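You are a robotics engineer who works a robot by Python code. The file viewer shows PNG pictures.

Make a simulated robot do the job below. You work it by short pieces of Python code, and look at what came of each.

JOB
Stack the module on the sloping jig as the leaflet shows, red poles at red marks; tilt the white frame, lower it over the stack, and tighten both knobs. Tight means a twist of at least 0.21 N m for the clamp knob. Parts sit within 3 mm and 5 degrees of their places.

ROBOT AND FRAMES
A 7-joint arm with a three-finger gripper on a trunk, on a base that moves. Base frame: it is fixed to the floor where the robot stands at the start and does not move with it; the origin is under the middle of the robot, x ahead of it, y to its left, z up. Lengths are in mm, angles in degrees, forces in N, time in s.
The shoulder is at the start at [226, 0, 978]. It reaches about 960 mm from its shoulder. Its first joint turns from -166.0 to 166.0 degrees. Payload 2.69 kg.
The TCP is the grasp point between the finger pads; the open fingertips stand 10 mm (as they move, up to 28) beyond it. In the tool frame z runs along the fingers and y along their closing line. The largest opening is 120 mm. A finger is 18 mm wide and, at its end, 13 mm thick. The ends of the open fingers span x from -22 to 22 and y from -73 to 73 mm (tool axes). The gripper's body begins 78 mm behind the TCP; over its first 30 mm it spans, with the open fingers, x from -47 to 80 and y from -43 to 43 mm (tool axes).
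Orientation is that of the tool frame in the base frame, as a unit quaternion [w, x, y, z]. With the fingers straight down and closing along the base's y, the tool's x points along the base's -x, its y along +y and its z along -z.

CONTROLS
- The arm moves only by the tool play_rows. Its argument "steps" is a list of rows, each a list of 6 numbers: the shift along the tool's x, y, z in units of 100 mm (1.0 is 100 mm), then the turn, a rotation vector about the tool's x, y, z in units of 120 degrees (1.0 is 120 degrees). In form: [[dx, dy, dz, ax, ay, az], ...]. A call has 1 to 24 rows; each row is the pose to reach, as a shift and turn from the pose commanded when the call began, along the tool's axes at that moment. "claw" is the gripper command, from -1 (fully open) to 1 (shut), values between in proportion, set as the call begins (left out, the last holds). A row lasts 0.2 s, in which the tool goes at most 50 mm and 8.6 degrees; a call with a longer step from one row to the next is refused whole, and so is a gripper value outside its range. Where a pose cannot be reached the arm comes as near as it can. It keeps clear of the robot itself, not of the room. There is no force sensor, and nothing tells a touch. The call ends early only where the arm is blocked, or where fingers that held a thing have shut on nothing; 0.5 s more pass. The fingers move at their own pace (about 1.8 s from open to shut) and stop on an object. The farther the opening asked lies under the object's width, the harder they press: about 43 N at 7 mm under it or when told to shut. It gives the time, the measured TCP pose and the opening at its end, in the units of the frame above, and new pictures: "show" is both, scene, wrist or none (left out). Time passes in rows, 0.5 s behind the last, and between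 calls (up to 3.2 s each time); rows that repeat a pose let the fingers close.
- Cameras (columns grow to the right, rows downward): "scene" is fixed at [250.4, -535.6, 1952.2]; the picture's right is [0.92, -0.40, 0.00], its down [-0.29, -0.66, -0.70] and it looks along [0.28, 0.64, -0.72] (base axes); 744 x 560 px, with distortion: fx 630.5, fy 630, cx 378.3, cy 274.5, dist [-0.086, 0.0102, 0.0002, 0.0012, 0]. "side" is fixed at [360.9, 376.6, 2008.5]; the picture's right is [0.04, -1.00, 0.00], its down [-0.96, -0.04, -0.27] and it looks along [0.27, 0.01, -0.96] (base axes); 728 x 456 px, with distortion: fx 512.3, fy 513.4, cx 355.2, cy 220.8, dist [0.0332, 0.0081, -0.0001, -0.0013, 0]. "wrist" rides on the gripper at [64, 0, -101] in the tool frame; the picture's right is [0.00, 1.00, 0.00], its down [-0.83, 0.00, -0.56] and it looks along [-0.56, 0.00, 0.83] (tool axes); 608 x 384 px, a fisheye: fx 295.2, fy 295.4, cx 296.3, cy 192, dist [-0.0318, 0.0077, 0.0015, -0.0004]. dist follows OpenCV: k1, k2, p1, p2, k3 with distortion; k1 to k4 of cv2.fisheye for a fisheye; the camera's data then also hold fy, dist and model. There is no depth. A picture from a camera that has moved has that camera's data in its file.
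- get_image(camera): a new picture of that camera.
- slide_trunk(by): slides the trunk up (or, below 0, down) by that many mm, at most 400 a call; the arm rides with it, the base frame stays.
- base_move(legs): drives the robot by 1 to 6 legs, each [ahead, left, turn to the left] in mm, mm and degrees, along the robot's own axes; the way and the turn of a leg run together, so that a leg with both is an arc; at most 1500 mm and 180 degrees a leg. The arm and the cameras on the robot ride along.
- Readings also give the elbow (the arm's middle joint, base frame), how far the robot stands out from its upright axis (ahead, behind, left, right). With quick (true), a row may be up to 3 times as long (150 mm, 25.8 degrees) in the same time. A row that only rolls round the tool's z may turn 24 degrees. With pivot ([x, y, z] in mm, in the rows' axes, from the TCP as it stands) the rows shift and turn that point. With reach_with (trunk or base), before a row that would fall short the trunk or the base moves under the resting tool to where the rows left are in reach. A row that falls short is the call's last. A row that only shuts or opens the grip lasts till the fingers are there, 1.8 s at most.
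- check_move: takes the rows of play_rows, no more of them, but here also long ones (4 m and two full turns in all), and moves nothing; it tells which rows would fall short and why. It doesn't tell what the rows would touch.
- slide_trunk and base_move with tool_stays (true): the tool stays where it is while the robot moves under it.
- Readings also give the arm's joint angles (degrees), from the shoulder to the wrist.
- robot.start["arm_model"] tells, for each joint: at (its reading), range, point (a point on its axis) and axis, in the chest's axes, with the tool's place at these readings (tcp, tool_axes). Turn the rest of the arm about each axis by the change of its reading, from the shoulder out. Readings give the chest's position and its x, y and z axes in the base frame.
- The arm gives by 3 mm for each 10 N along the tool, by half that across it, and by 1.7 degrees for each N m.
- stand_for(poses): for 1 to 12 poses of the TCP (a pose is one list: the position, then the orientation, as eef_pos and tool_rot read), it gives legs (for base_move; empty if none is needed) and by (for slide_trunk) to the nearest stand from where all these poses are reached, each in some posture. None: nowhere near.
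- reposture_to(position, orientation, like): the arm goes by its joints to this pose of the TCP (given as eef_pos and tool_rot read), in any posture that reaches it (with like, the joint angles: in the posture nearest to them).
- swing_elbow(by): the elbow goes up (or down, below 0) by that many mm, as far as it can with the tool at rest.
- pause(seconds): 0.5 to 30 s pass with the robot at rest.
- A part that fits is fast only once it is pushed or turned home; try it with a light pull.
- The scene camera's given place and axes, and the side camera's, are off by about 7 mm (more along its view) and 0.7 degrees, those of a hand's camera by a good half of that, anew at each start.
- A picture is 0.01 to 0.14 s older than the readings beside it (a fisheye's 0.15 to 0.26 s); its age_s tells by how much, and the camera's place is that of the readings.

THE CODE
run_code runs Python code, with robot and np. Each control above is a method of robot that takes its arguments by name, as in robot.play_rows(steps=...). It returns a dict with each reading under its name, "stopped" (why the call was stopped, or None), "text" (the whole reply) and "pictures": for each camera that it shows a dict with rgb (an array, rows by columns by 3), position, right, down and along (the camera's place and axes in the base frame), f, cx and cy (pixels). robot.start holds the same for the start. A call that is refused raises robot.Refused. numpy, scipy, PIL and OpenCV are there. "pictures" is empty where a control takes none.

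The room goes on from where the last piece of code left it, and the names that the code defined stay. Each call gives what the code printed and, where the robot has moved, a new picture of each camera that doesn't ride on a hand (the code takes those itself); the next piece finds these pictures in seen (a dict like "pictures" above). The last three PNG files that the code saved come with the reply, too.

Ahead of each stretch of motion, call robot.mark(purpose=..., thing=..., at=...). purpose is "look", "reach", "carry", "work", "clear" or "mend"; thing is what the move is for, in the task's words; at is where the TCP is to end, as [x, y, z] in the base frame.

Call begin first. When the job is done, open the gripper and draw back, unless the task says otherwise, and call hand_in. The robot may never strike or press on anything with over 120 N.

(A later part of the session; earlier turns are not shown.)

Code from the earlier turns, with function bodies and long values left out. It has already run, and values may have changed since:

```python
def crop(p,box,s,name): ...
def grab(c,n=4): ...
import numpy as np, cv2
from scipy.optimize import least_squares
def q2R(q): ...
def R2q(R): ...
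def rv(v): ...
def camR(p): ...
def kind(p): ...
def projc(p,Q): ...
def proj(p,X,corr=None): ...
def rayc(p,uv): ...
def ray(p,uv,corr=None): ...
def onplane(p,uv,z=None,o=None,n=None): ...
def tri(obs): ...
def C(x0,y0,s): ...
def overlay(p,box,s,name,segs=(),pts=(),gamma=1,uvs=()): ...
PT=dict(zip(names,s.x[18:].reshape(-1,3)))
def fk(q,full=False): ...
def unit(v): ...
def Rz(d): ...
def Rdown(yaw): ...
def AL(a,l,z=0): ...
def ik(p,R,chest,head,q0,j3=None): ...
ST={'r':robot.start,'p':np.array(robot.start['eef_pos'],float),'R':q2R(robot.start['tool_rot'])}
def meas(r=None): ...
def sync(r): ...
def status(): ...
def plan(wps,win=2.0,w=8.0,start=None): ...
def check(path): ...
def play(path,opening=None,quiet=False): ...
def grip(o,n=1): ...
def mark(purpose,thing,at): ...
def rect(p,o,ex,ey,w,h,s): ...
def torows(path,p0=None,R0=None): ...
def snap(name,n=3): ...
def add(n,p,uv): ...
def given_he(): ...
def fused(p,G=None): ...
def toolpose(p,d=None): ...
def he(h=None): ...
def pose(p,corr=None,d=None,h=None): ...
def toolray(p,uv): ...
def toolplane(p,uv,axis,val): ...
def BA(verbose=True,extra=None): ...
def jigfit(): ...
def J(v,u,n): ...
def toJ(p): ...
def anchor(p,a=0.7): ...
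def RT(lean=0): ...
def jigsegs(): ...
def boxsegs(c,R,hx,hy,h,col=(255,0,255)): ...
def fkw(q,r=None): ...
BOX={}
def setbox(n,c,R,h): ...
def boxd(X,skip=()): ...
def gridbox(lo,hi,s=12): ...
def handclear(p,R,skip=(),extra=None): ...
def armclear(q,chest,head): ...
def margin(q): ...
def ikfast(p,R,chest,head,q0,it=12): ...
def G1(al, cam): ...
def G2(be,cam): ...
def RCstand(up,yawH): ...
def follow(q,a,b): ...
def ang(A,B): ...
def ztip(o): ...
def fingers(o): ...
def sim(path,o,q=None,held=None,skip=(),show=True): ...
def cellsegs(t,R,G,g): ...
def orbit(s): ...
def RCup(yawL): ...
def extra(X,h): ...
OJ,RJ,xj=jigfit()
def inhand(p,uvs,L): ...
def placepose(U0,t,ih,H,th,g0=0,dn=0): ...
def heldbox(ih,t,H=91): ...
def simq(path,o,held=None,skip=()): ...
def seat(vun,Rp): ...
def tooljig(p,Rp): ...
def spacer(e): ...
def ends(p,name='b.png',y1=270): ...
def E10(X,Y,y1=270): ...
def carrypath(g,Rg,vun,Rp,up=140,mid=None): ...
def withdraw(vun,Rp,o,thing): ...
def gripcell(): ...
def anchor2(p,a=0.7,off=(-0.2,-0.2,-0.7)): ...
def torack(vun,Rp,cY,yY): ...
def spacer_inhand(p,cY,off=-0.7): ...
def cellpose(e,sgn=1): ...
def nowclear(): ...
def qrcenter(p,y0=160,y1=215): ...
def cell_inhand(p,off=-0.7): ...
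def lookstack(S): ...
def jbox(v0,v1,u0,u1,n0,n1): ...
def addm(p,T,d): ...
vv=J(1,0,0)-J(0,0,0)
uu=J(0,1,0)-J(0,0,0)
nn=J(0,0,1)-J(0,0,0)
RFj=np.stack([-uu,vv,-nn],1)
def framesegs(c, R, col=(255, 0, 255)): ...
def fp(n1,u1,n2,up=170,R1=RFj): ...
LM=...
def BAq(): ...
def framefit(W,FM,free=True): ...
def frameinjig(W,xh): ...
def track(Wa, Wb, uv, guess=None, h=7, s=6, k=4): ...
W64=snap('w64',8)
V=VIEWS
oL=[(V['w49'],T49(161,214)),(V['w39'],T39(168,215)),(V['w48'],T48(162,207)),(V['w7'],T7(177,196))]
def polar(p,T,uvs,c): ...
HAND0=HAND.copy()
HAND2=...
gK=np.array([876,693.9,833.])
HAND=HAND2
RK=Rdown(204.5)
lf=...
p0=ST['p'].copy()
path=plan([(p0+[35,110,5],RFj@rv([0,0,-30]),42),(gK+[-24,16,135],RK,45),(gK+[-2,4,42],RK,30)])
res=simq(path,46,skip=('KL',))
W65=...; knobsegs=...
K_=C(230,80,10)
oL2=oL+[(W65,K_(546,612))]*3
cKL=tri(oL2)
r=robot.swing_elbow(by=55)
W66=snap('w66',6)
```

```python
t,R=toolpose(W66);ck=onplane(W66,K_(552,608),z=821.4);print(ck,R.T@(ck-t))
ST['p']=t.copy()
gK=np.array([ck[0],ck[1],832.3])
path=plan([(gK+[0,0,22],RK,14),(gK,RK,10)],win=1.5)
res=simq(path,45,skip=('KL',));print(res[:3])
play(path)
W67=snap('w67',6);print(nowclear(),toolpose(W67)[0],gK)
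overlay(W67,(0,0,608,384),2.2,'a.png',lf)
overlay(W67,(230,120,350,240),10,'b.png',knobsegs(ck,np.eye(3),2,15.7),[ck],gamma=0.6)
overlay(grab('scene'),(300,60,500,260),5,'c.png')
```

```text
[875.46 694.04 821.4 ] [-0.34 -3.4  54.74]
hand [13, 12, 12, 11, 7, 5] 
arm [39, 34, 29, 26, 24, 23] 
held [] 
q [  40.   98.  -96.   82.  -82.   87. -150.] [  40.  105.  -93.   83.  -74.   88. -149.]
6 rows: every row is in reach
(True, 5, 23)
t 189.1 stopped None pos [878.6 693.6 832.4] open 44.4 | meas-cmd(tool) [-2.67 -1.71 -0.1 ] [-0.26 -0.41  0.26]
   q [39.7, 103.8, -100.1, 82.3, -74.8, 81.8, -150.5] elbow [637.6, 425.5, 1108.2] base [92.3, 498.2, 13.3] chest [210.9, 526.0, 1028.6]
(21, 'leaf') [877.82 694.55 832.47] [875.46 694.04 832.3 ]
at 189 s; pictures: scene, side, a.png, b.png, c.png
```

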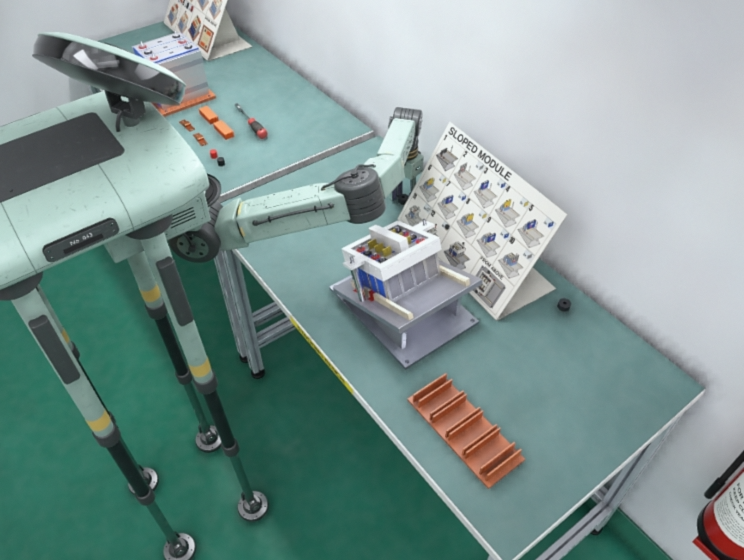

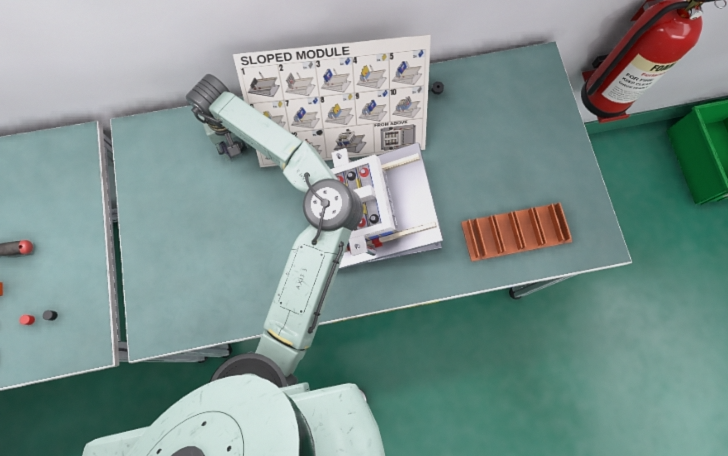

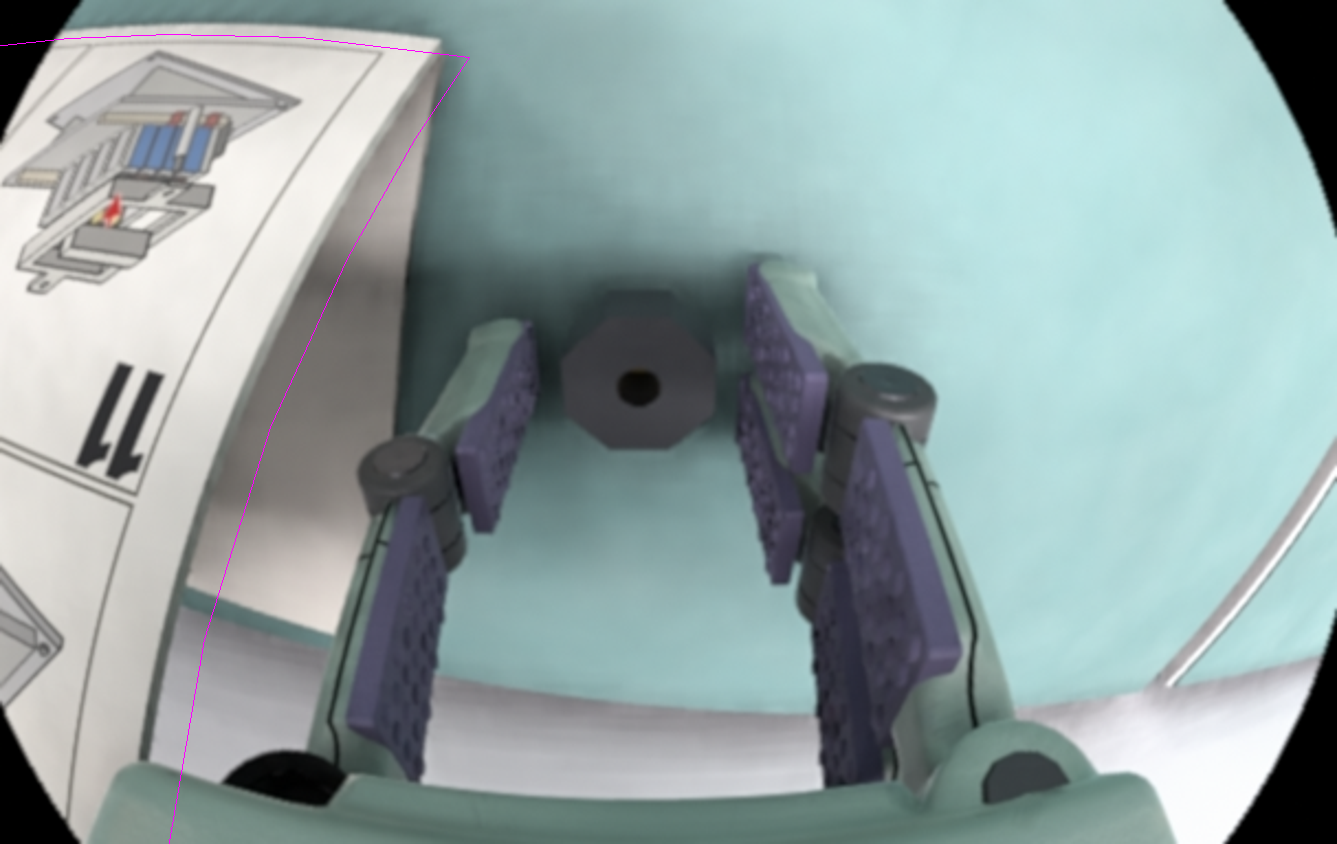

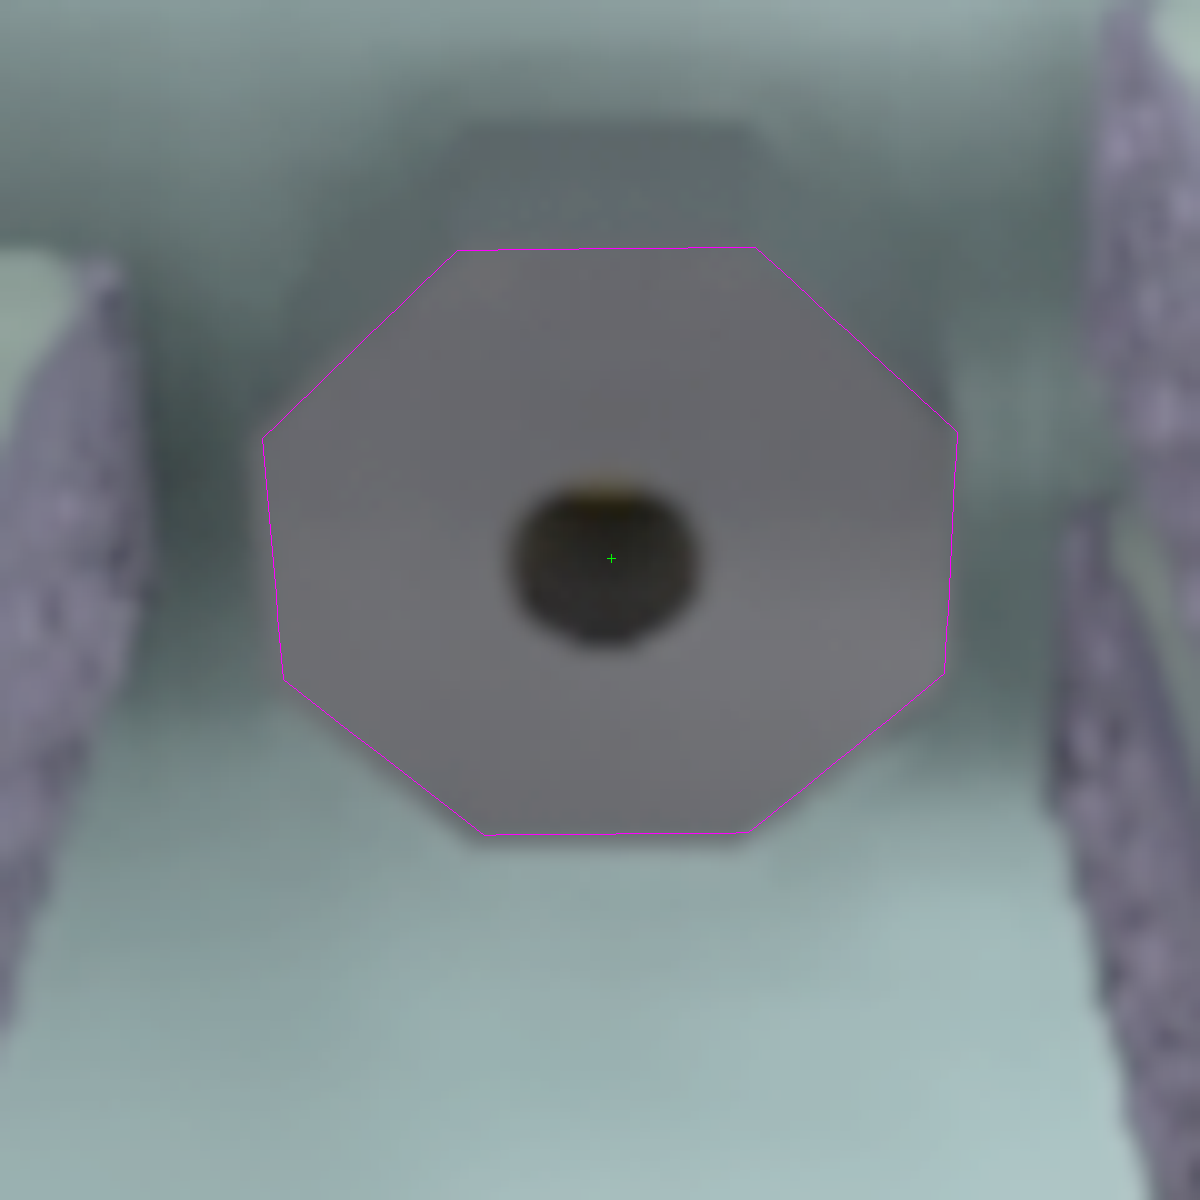

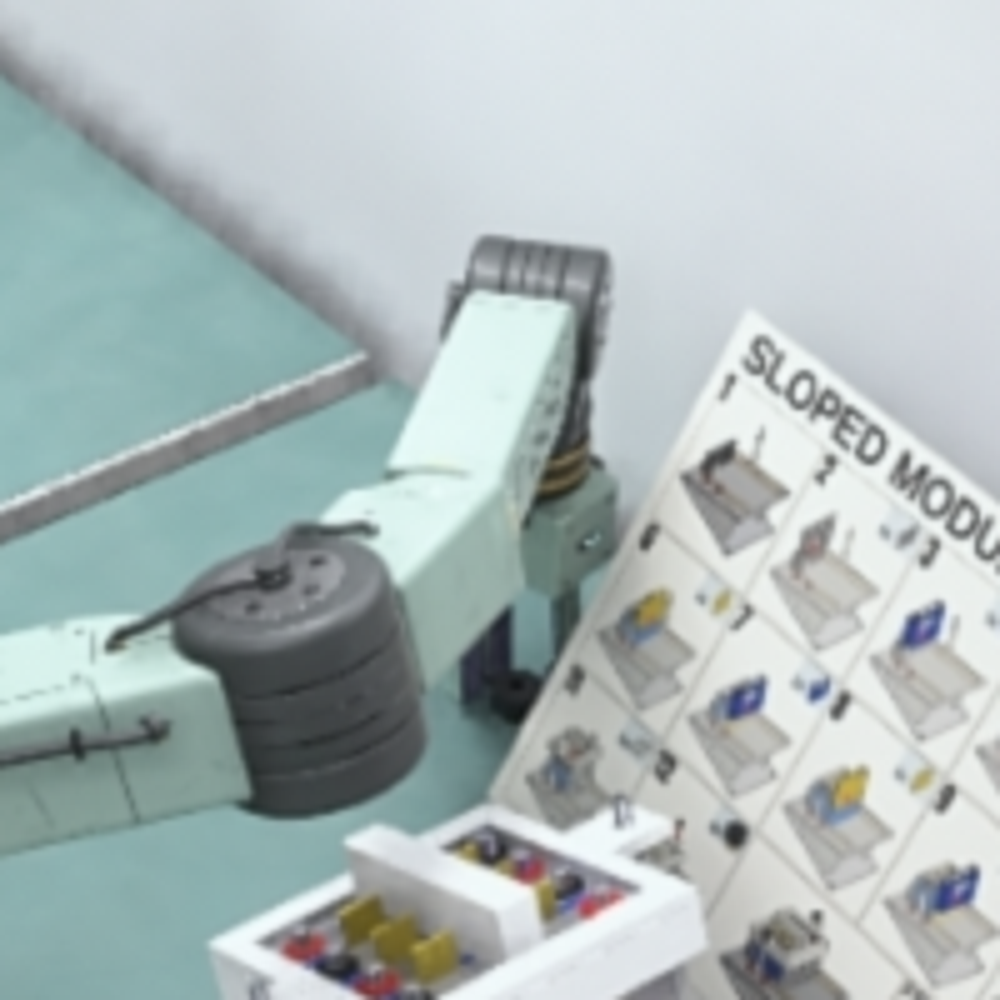

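```python
K2=C(230,120,10)
t,R=toolpose(W67);e=R.T@(onplane(W67,K2(605,567),z=821.4)-t);print(e)
print('black height',toolplane(W67,K2(605,121),0,e[0]+14.5)[2]-e[2])
g=ST['p']+RK@[e[0]+0.3,e[1],0]
play([(g,RK)],35)
grip(28);grip(20)
W68=snap('w68',8)
overlay(W68,(0,0,608,384),2.2,'a.png',lf)
t,R=toolpose(W68)
overlay(W68,(230,120,350,240),10,'b.png',knobsegs(t+R@[0,0,11],R,22.5,15.7),[t+R@[0,0,11]],gamma=0.6)
```

```text
[ 2.    0.19 11.05]
black height 14.849226606866205
t 189.8 stopped None pos [876.7 693.6 832.9] open 34.9 | meas-cmd(tool) [-3.24 -1.11 -0.6 ] [-0.26 -0.41  0.26]
   q [40.1, 104.0, -100.0, 83.0, -74.8, 81.8, -150.3] elbow [636.2, 423.1, 1109.8] base [92.3, 498.2, 13.3] chest [211.0, 526.0, 1028.5]
t 190.4 stopped None pos [876.6 693.5 832.7] open 29.6 | meas-cmd(tool) [-3.11 -1.16 -0.4 ] [-0.26 -0.41  0.26]
   q [40.1, 103.9, -100.0, 83.0, -74.8, 81.8, -150.3] elbow [636.2, 423.1, 1109.8] base [92.3, 498.2, 13.3] chest [211.0, 526.0, 1028.5]
t 191.2 stopped None pos [876.6 693.6 832.7] open 29.6 | meas-cmd(tool) [-3.15 -1.07 -0.4 ] [-0.26 -0.41  0.26]
   q [40.1, 103.9, -100.0, 83.0, -74.8, 81.8, -150.3] elbow [636.2, 423.1, 1109.8] base [92.3, 498.2, 13.3] chest [211.0, 526.0, 1028.5]
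at 191 s; pictures: scene, side, a.png, b.png
```

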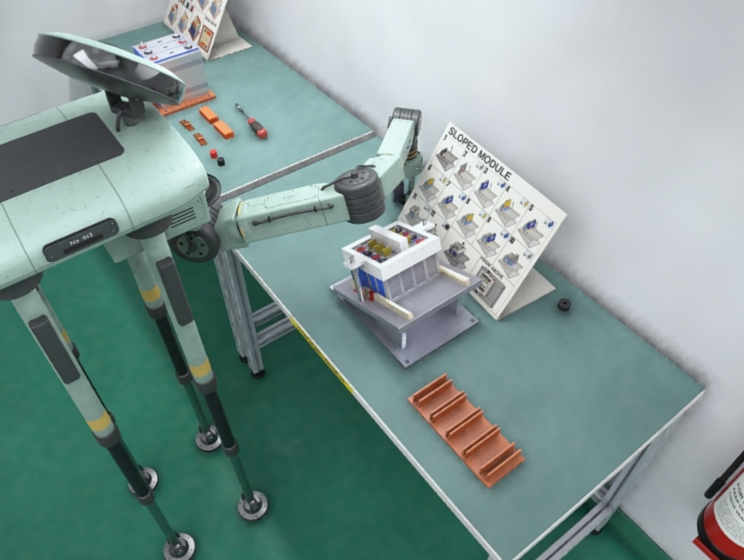

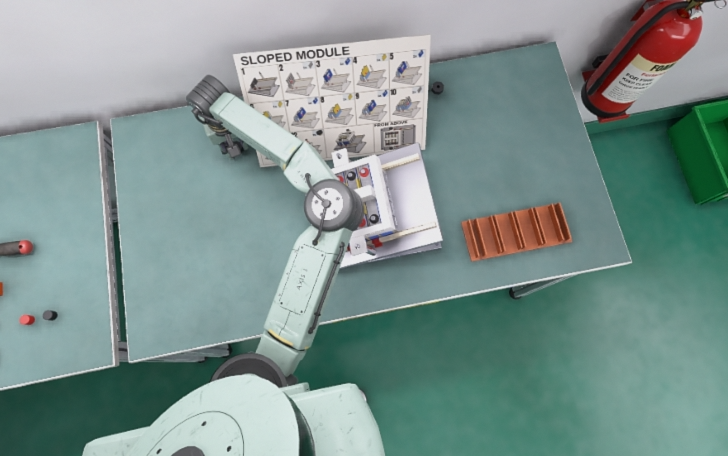

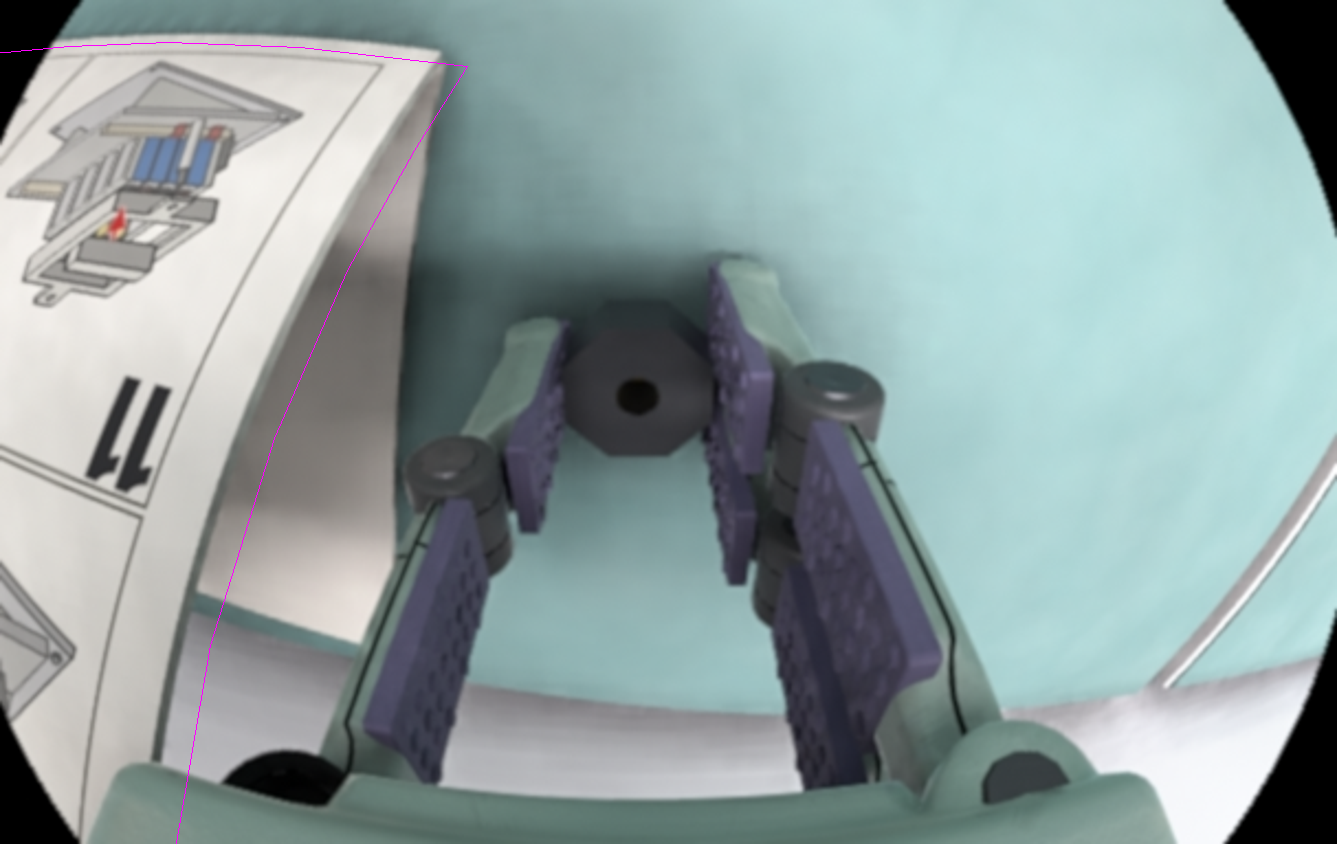

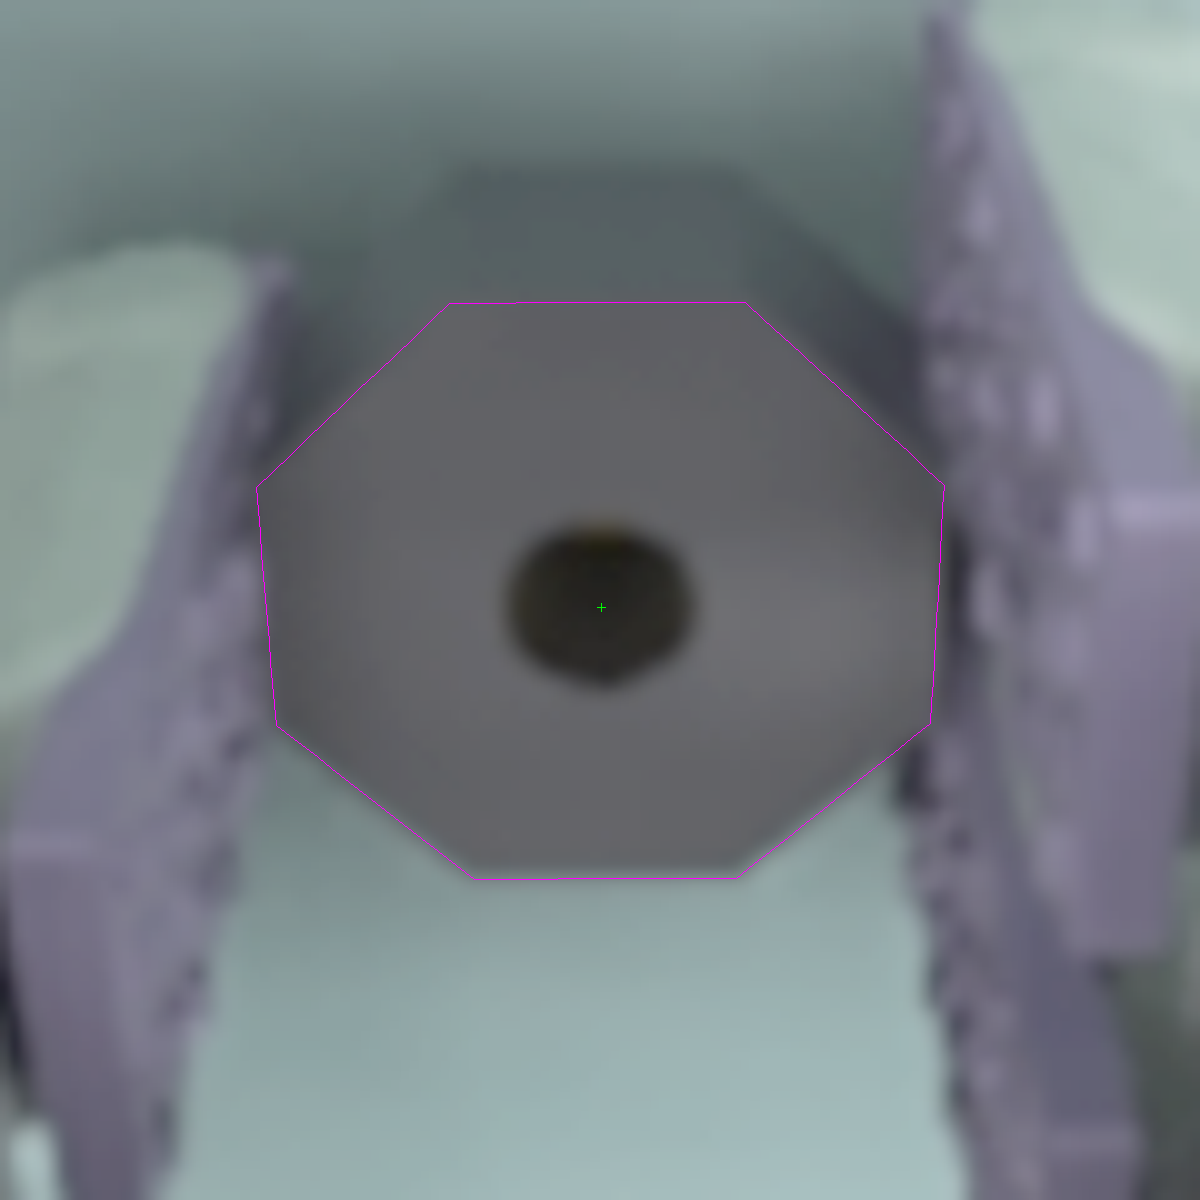

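```python
BOX.pop('KL',None)
def RS(phi): return RFj@rv([0,0,phi])
anchor2(W68,0.8,off=(0,0,0));g=ST['p'].copy()
SF=np.array([103.5,72.15]);SN=np.array([-102.7,71.85])
for phi in (-90,-100):
    path=plan([(g+[-3,3,30],RK,20),(g+[-45,8,130],RK,42),(J(SF[0],-20,200),RS(phi),45),(J(*SF,183),RS(phi),28),(J(*SF,155),RS(phi),12)])
    res=simq(path,30,gridbox([-15,-15,11],[15,15,33],8));print(res[:3])
    check(plan([(J(*SF,183),RS(phi),50,20)])[::2]+[(J(*SF,140),RS(phi+a)) for a in range(0,321,40)])
```

```text
anchor [2.49 0.05 0.83]
hand [10, 15, 24, 36, 47, 62, 83, 85, 67, 60, 49, 43, 35, 25, 17, 14] 
arm [25, 33, 50, 74, 88, 101, 111, 126, 141, 150, 154, 158, 159, 152, 144, 141] 
held [5, 20, 40, 48, 55, 61, 83, 86, 62, 55, 49, 38, 30, 19, 10, 7] 
q [  40.  103.  -98.   83.  -83.   84. -150.] [  72.  116.  -75.  103.  -73.  111. -138.]
16 rows: every row is in reach
(True, 10, 25)
14 rows: would fall short: row 13, 14 (row 13: joint 6, 7 at its end (1 is at the shoulder); short by 2.0 mm and 61.0 degrees; another posture of the arm reaches the last pose; with reach_with the robot looks for a place from which the rows are in reach)
hand [10, 15, 24, 36, 47, 62, 85, 87, 69, 59, 49, 43, 35, 25, 17, 14] 
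arm [25, 33, 50, 74, 88, 100, 110, 124, 139, 148, 152, 157, 158, 152, 144, 141] 
held [5, 20, 40, 48, 55, 61, 82, 86, 62, 55, 48, 38, 30, 19, 10, 7] 
q [  40.  103.  -98.   83.  -83.   84. -160.] [  72.  116.  -75.  103.  -73.  111. -144.]
16 rows: every row is in reach
(True, 10, 25)
14 rows: would fall short: row 13, 14 (row 13: joint 6, 7 at its end (1 is at the shoulder); short by 1.0 mm and 71.0 degrees; another posture of the arm reaches the last pose; with reach_with the robot looks for a place from which the rows are in reach)
at 191 s; pictures: scene, side
```

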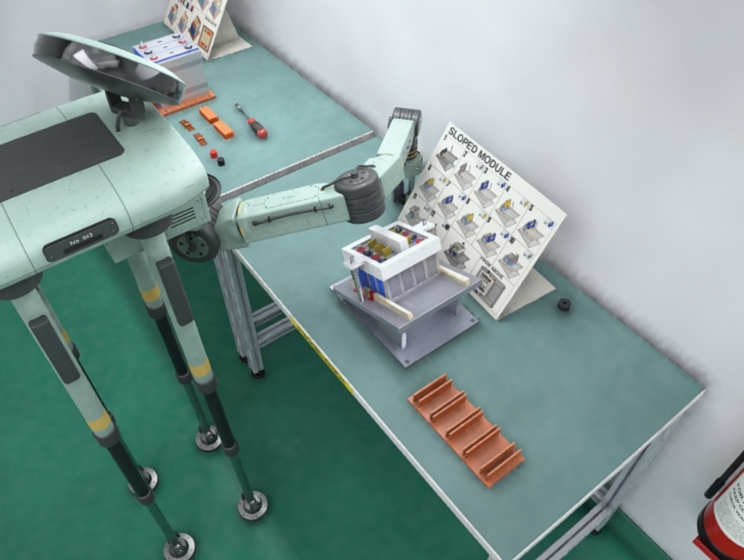

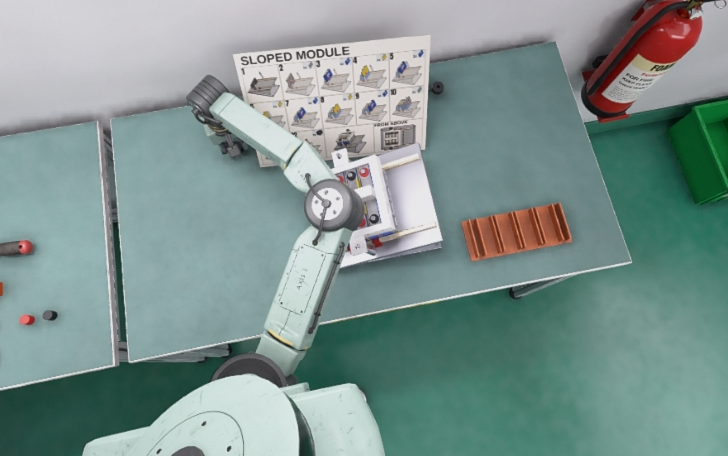

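```python
mark('carry','clamp knob',J(*SF,140))
play(path)
W69=snap('w69',8);tooljig(W69,RS(-100));print(nowclear())
def circ(c,r,col=(255,0,255)):
    P=[c+r*(np.cos(a)*vv+np.sin(a)*uu) for a in np.linspace(0,2*np.pi,13)]
    return [(P[i],P[i+1],col) for i in range(12)]
overlay(W69,(0,0,608,384),2.2,'a.png',framesegs(J(0.4,70.8,99.2+25.6),RFj),[PT[k] for k in LM])
t,R=toolpose(W69)
overlay(W69,(150,0,440,230),4.5,'b.png',knobsegs(t+R@[0,0,11],R,22.5,15.7),[PT[k] for k in LM],gamma=0.8)
overlay(grab('scene',8),(370,160,470,260),10,'c.png')
print(robot.check_move(steps=[[0,0,0.1,0,0,a/120] for a in range(20,321,20)])['text'])
```

```text
t 194.9 stopped None pos [ 794.6  444.5 1015.8] open 29.6 | meas-cmd(tool) [-0.62  1.11  2.23] [-0.05 -0.13  0.09]
   q [72.4, 114.3, -77.7, 101.5, -81.9, 107.1, -160.2] elbow [506.3, 292.1, 1180.6] base [92.3, 498.2, 13.3] chest [211.0, 526.0, 1028.4]
tool in jig [102.51  69.79 153.85] [-0.07 -0.15  0.05] fk [101.03  71.98 153.62] [-0.06 -0.23  0.08]
(140, 'postf')
every row is in reach
at 195 s; pictures: scene, side, a.png, b.png, c.png
```

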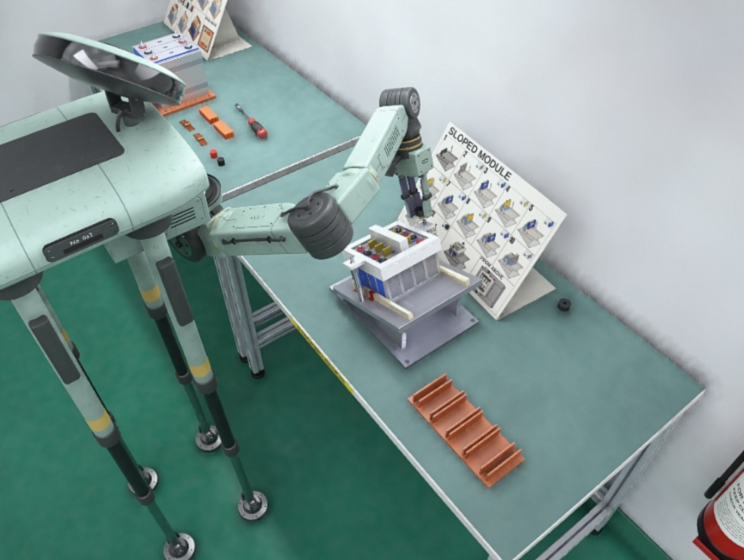

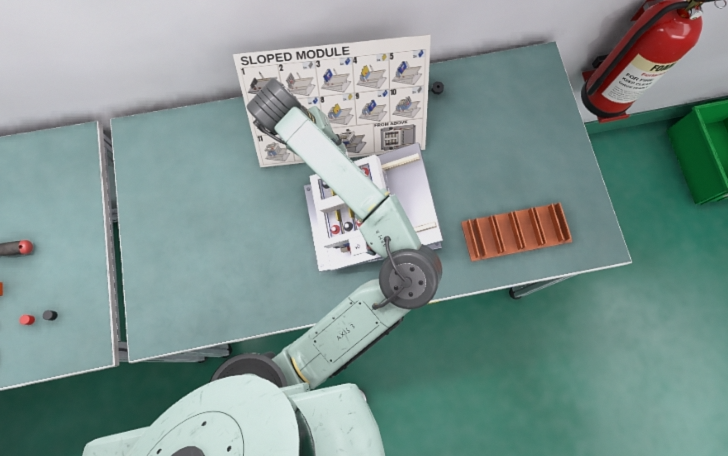

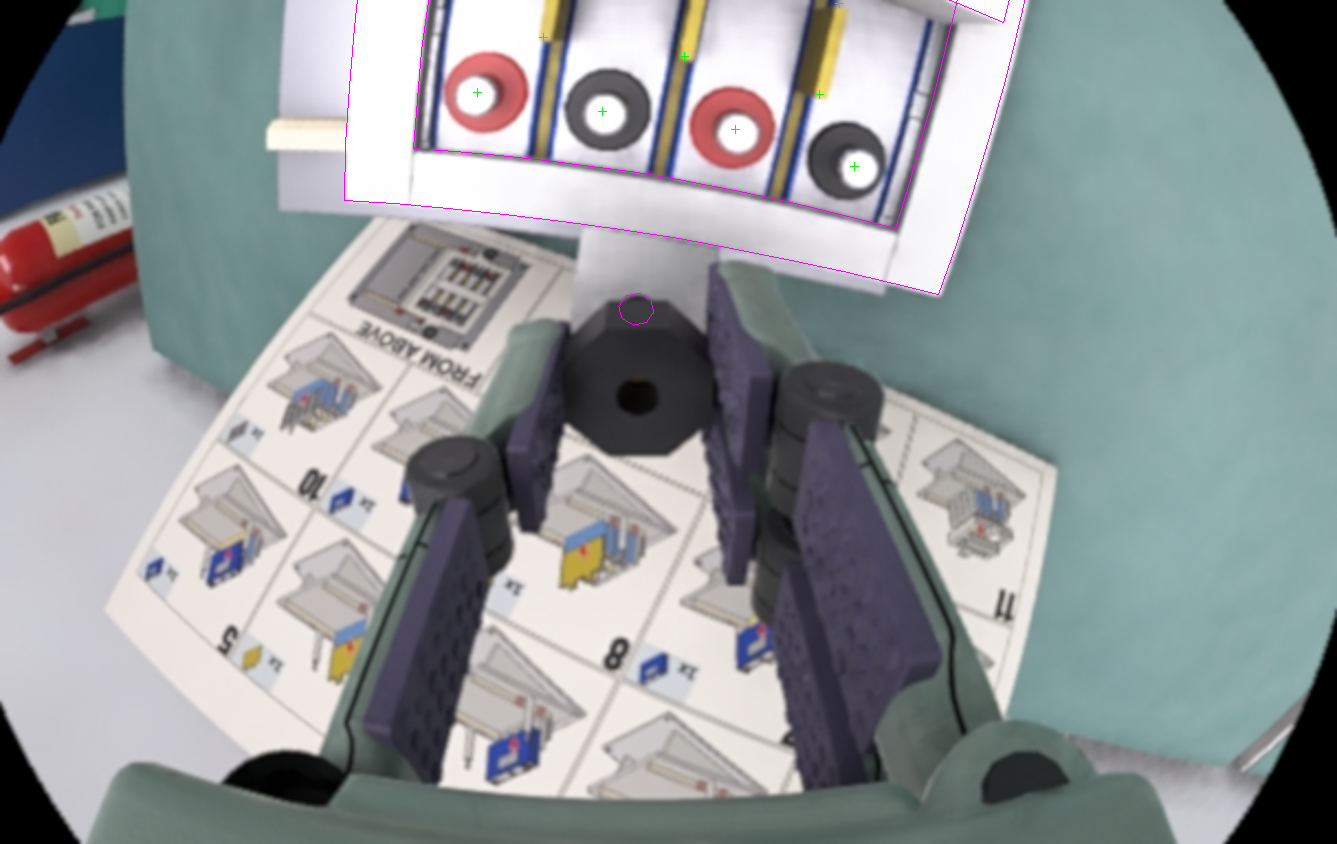

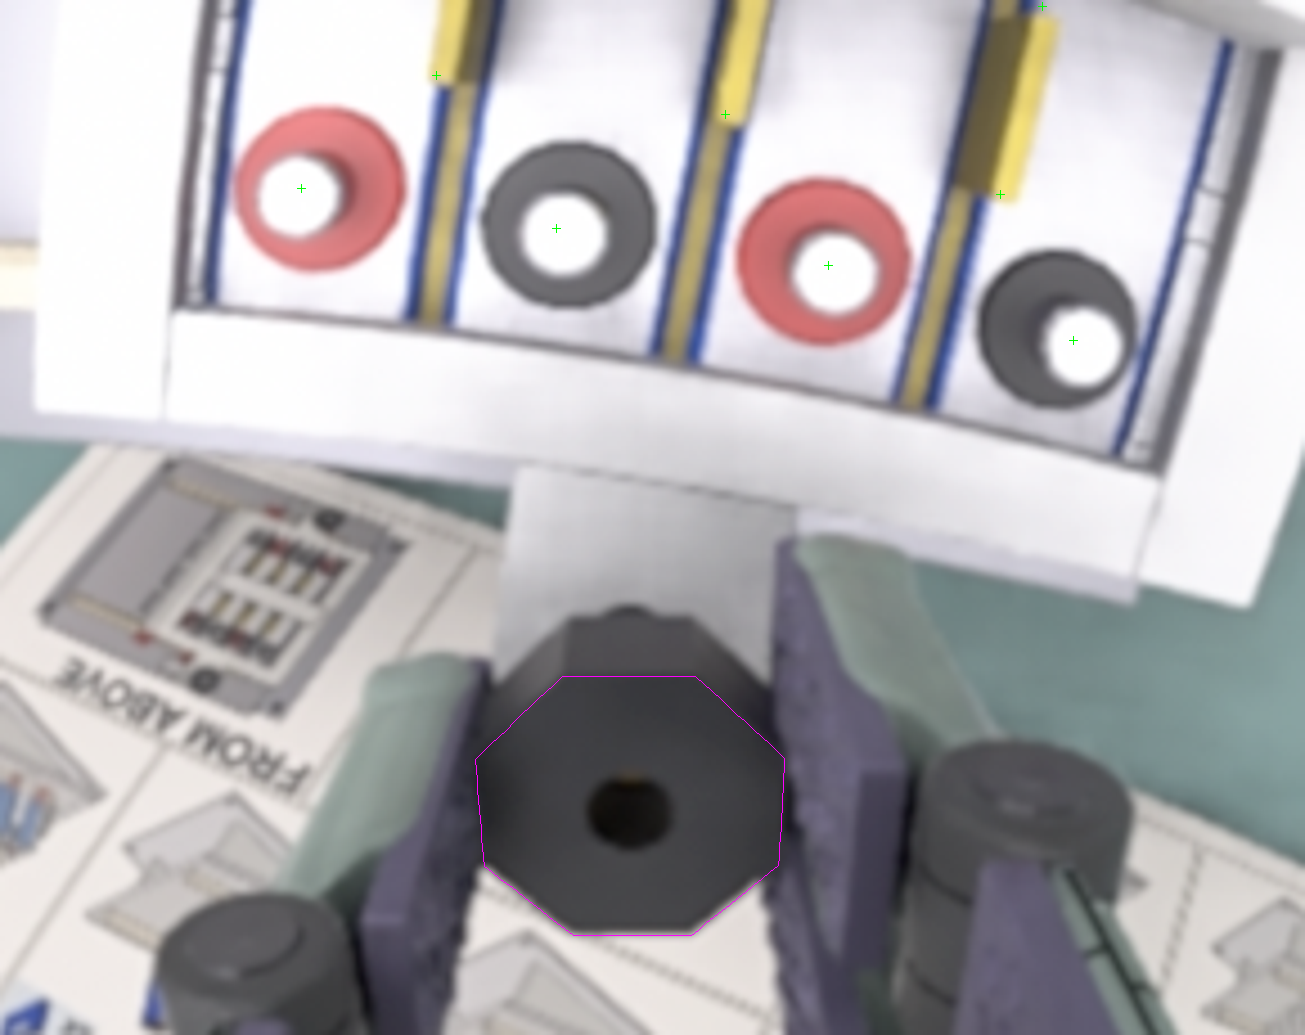

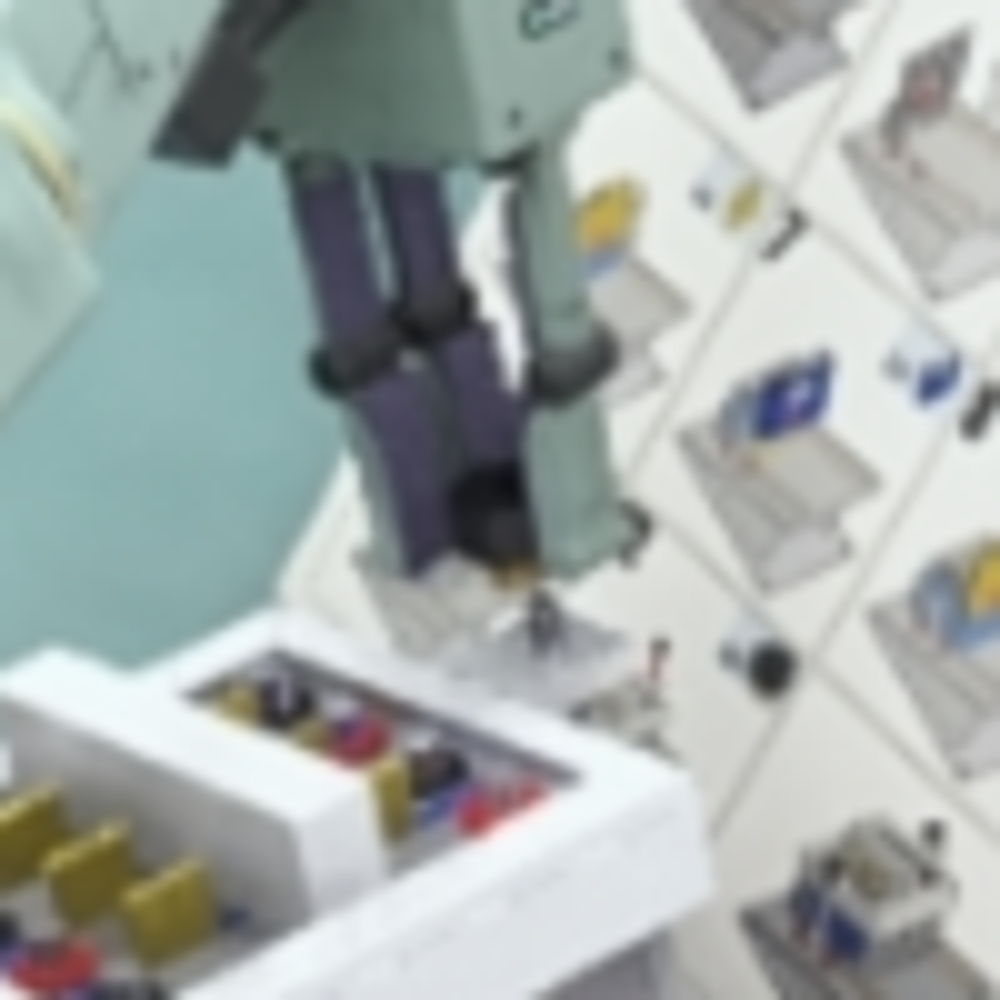

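```python
G_=C(150,0,4.5)
addm(W69,G_,{'pf4':(299,196),'pf3':(564,234),'pf2':(834,272),'pf1':(1084,346),'t3a':(441,85),'t2a':(730,126),'t1a':(1006,202),'t1b':(1048,17)})
BAq();tooljig(W69,RS(-100))
t,R=toolpose(W69);print('knob foot',toJ(t+R@[0,0,32.7]),'stud',toJ(PT['postf_tip']),'cmd',toJ(ST['p']),he()[1])
print('hole edge',toJ(onplane(W69,G_(630,604),o=J(0,0,99.2),n=nn)),'ear',[toJ(onplane(W69,G_(*uv),o=J(0,0,99.2),n=nn)) for uv in ((515,466),(797,507))])
print(toolplane(W69,G_(629,812),2,11.2))
```

```text
tool in jig [102.02  70.33 153.91] [-0.05 -0.14  0.06] fk [101.03  71.98 153.62] [-0.06 -0.23  0.08]
knob foot [102.1   70.29 121.21] stud [103.58  71.93 113.1 ] cmd [103.5   72.15 155.  ] [ 66.2   2.3 -97.4]
hole edge [98.43 71.59 99.2 ] ear [array([82.93, 87.96, 99.2 ]), array([82.34, 54.01, 99.2 ])]
[ 0.28 -0.14 11.2 ]
at 195 s; pictures: none, as the robot has not moved
```

```python
from scipy.ndimage import map_coordinates
def disc(W,X,r=4.6,it=3):
    # centre (pixel) of the light pole top near X
    g_=W['rgb'][:,:,1].astype(float);c=X.copy();A=np.linspace(0,2*np.pi,28,endpoint=False);rr=np.arange(r-2.6,r+2.61,0.1)
    for _ in range(it):
        E=[]
        for a in A:
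            d=np.cos(a)*vv+np.sin(a)*uu;uv=proj(W,c+rr[:,None]*d)
            s=map_coordinates(g_,[uv[:,1],uv[:,0]],order=3,mode='nearest',prefilter=False);gr=-np.gradient(s);i=gr.argmax();E.append((rr[i],gr[i]))
        E=np.array(E);M=np.c_[np.cos(A),np.sin(A),np.ones(len(A))]
        s=least_squares(lambda x:M@x-E[:,0],[0,0,r],loss='soft_l1',f_scale=0.15);c=c+s.x[0]*vv+s.x[1]*uu
    return np.ravel(proj(W,c)),s.x[2],np.median(np.abs(s.fun))
def locate(W,names,extra_=()):
    O=list(extra_)
    for k in names:
        uv,r,e=disc(W,PT[k])
        if e<0.15 and 4<r<5.4: O.append((PT[k],uv))
        else: print('skip',k,r,e)
    def f(d):
        W['d']=d;return np.r_[np.concatenate([np.ravel(proj(W,X))-uv for X,uv in O])/0.3,d[:3]/1.0,d[3:]/0.06]
    s=least_squares(f,np.zeros(6),diff_step=None,x_scale=1);W['d']=s.x
    t,R=toolpose(W);print('located',toJ(t),'foot',toJ(t+R@[0,0,32.7]),'cmd',toJ(ST['p']),'res',(s.fun[:-6]*0.3).round(1))
    return toJ(t+R@[0,0,32.7])
FAR=['pf1','pf2','pf3','pf4']
d0=W69['d'].copy();locate(W69,FAR);W69['d']=d0
cs=np.array([105.2,73.8])
play([(J(*cs,153.5),RS(-100)),(J(*cs,151),RS(-100)),(J(*cs,148.3),RS(-100))])
W70=snap('w70',8);tooljig(W70,RS(-100));locate(W70,FAR)
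overlay(W70,(150,0,440,230),4.5,'b.png',[],[PT[k] for k in LM],gamma=0.8)
```

```text
located [102.17  70.44 152.77] foot [102.25  70.39 120.07] cmd [103.5   72.15 155.  ] res [-0.3  0.2  0.3 -0.2 -0.   0.1  0.  -0.1]
t 195.9 stopped None pos [ 794.3  441.3 1011.5] open 29.6 | meas-cmd(tool) [1.99 1.93 0.63] [-0.05 -0.13  0.09]
   q [72.4, 113.8, -78.3, 101.3, -82.5, 106.7, -160.6] elbow [505.0, 290.2, 1178.8] base [92.3, 498.2, 13.3] chest [211.0, 526.0, 1028.4]
tool in jig [103.05  71.41 147.34] [-0.04 -0.13  0.04] fk [103.04  73.47 147.04] [-0.14 -0.15  0.03]
located [104.18  72.14 147.49] foot [104.25  72.11 114.79] cmd [105.2  73.8 148.3] res [-0.3  0.3  0.3 -0.1 -0.1  0.1 -0.1 -0.2]
at 196 s; pictures: scene, side, b.png
```

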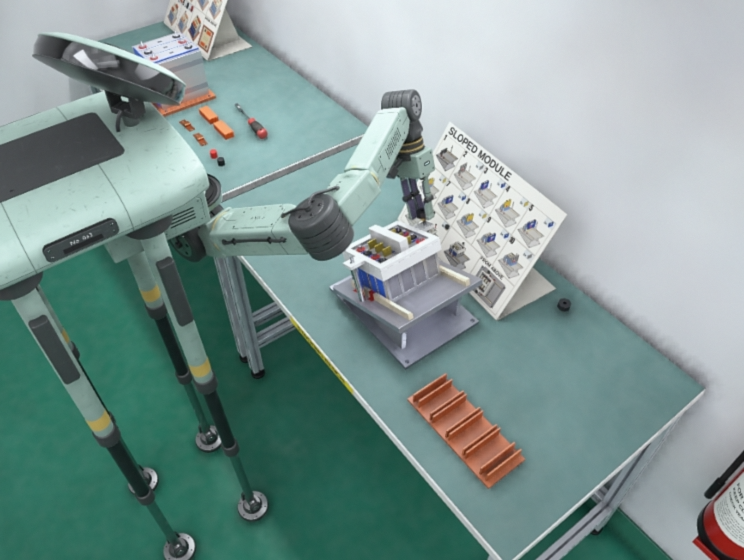

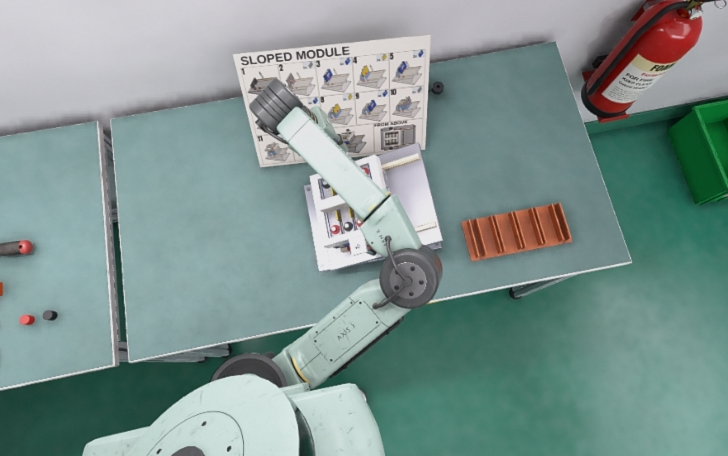

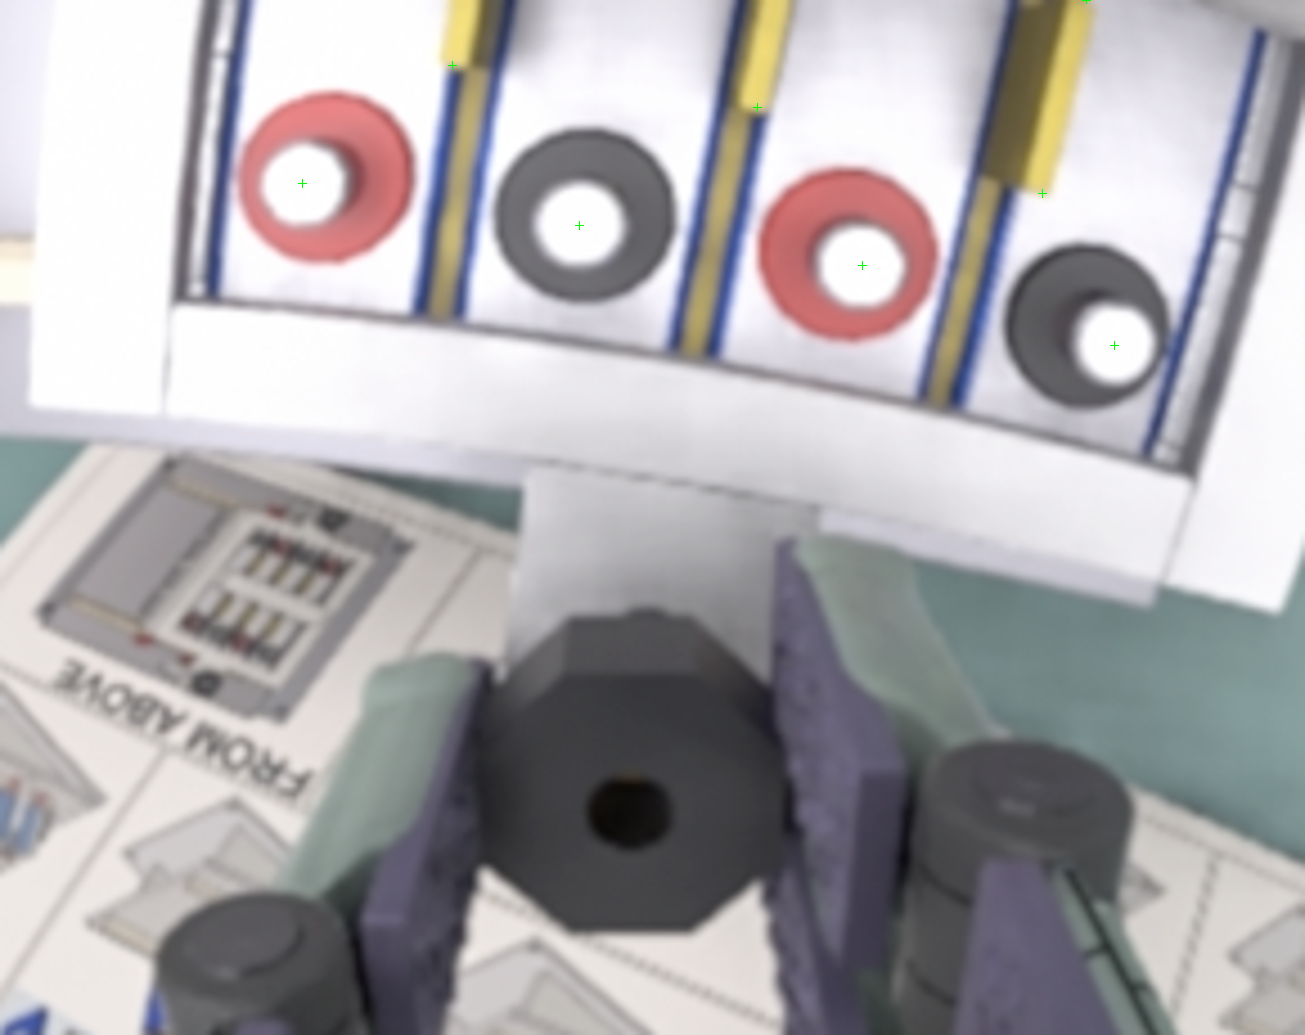

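```python
cs=np.array([104.9,73.7])
play([(J(*cs,n),RS(-100)) for n in (146,144,142)])
W71=snap('w71',8);tooljig(W71,RS(-100));locate(W71,FAR)
print(track(W69,W71,G_(629,812),h=12)[0]-G_(629,812))
overlay(W71,(150,0,440,230),4.5,'b.png',[],[PT[k] for k in LM],gamma=0.8)
overlay(grab('scene',8),(385,180,455,250),14,'c.png')
```

```text
t 197.0 stopped None pos [ 795.4  438.8 1006.2] open 29.6 | meas-cmd(tool) [1.32 1.1  0.24] [-0.05 -0.13  0.09]
   q [72.6, 113.4, -78.8, 101.8, -83.0, 106.3, -160.4] elbow [503.6, 284.9, 1177.0] base [92.3, 498.1, 13.3] chest [211.0, 526.0, 1028.4]
tool in jig [103.15  71.6  141.98] [-0.02 -0.15  0.04] fk [102.59  73.12 140.75] [-0.02 -0.06  0.08]
located [104.13  71.43 140.87] foot [104.22  71.41 108.17] cmd [104.9  73.7 142. ] res [-0.3  0.3  0.2 -0.2  0.   0.   0.  -0.1]
[0. 0.]
at 197 s; pictures: scene, side, b.png, c.png
```

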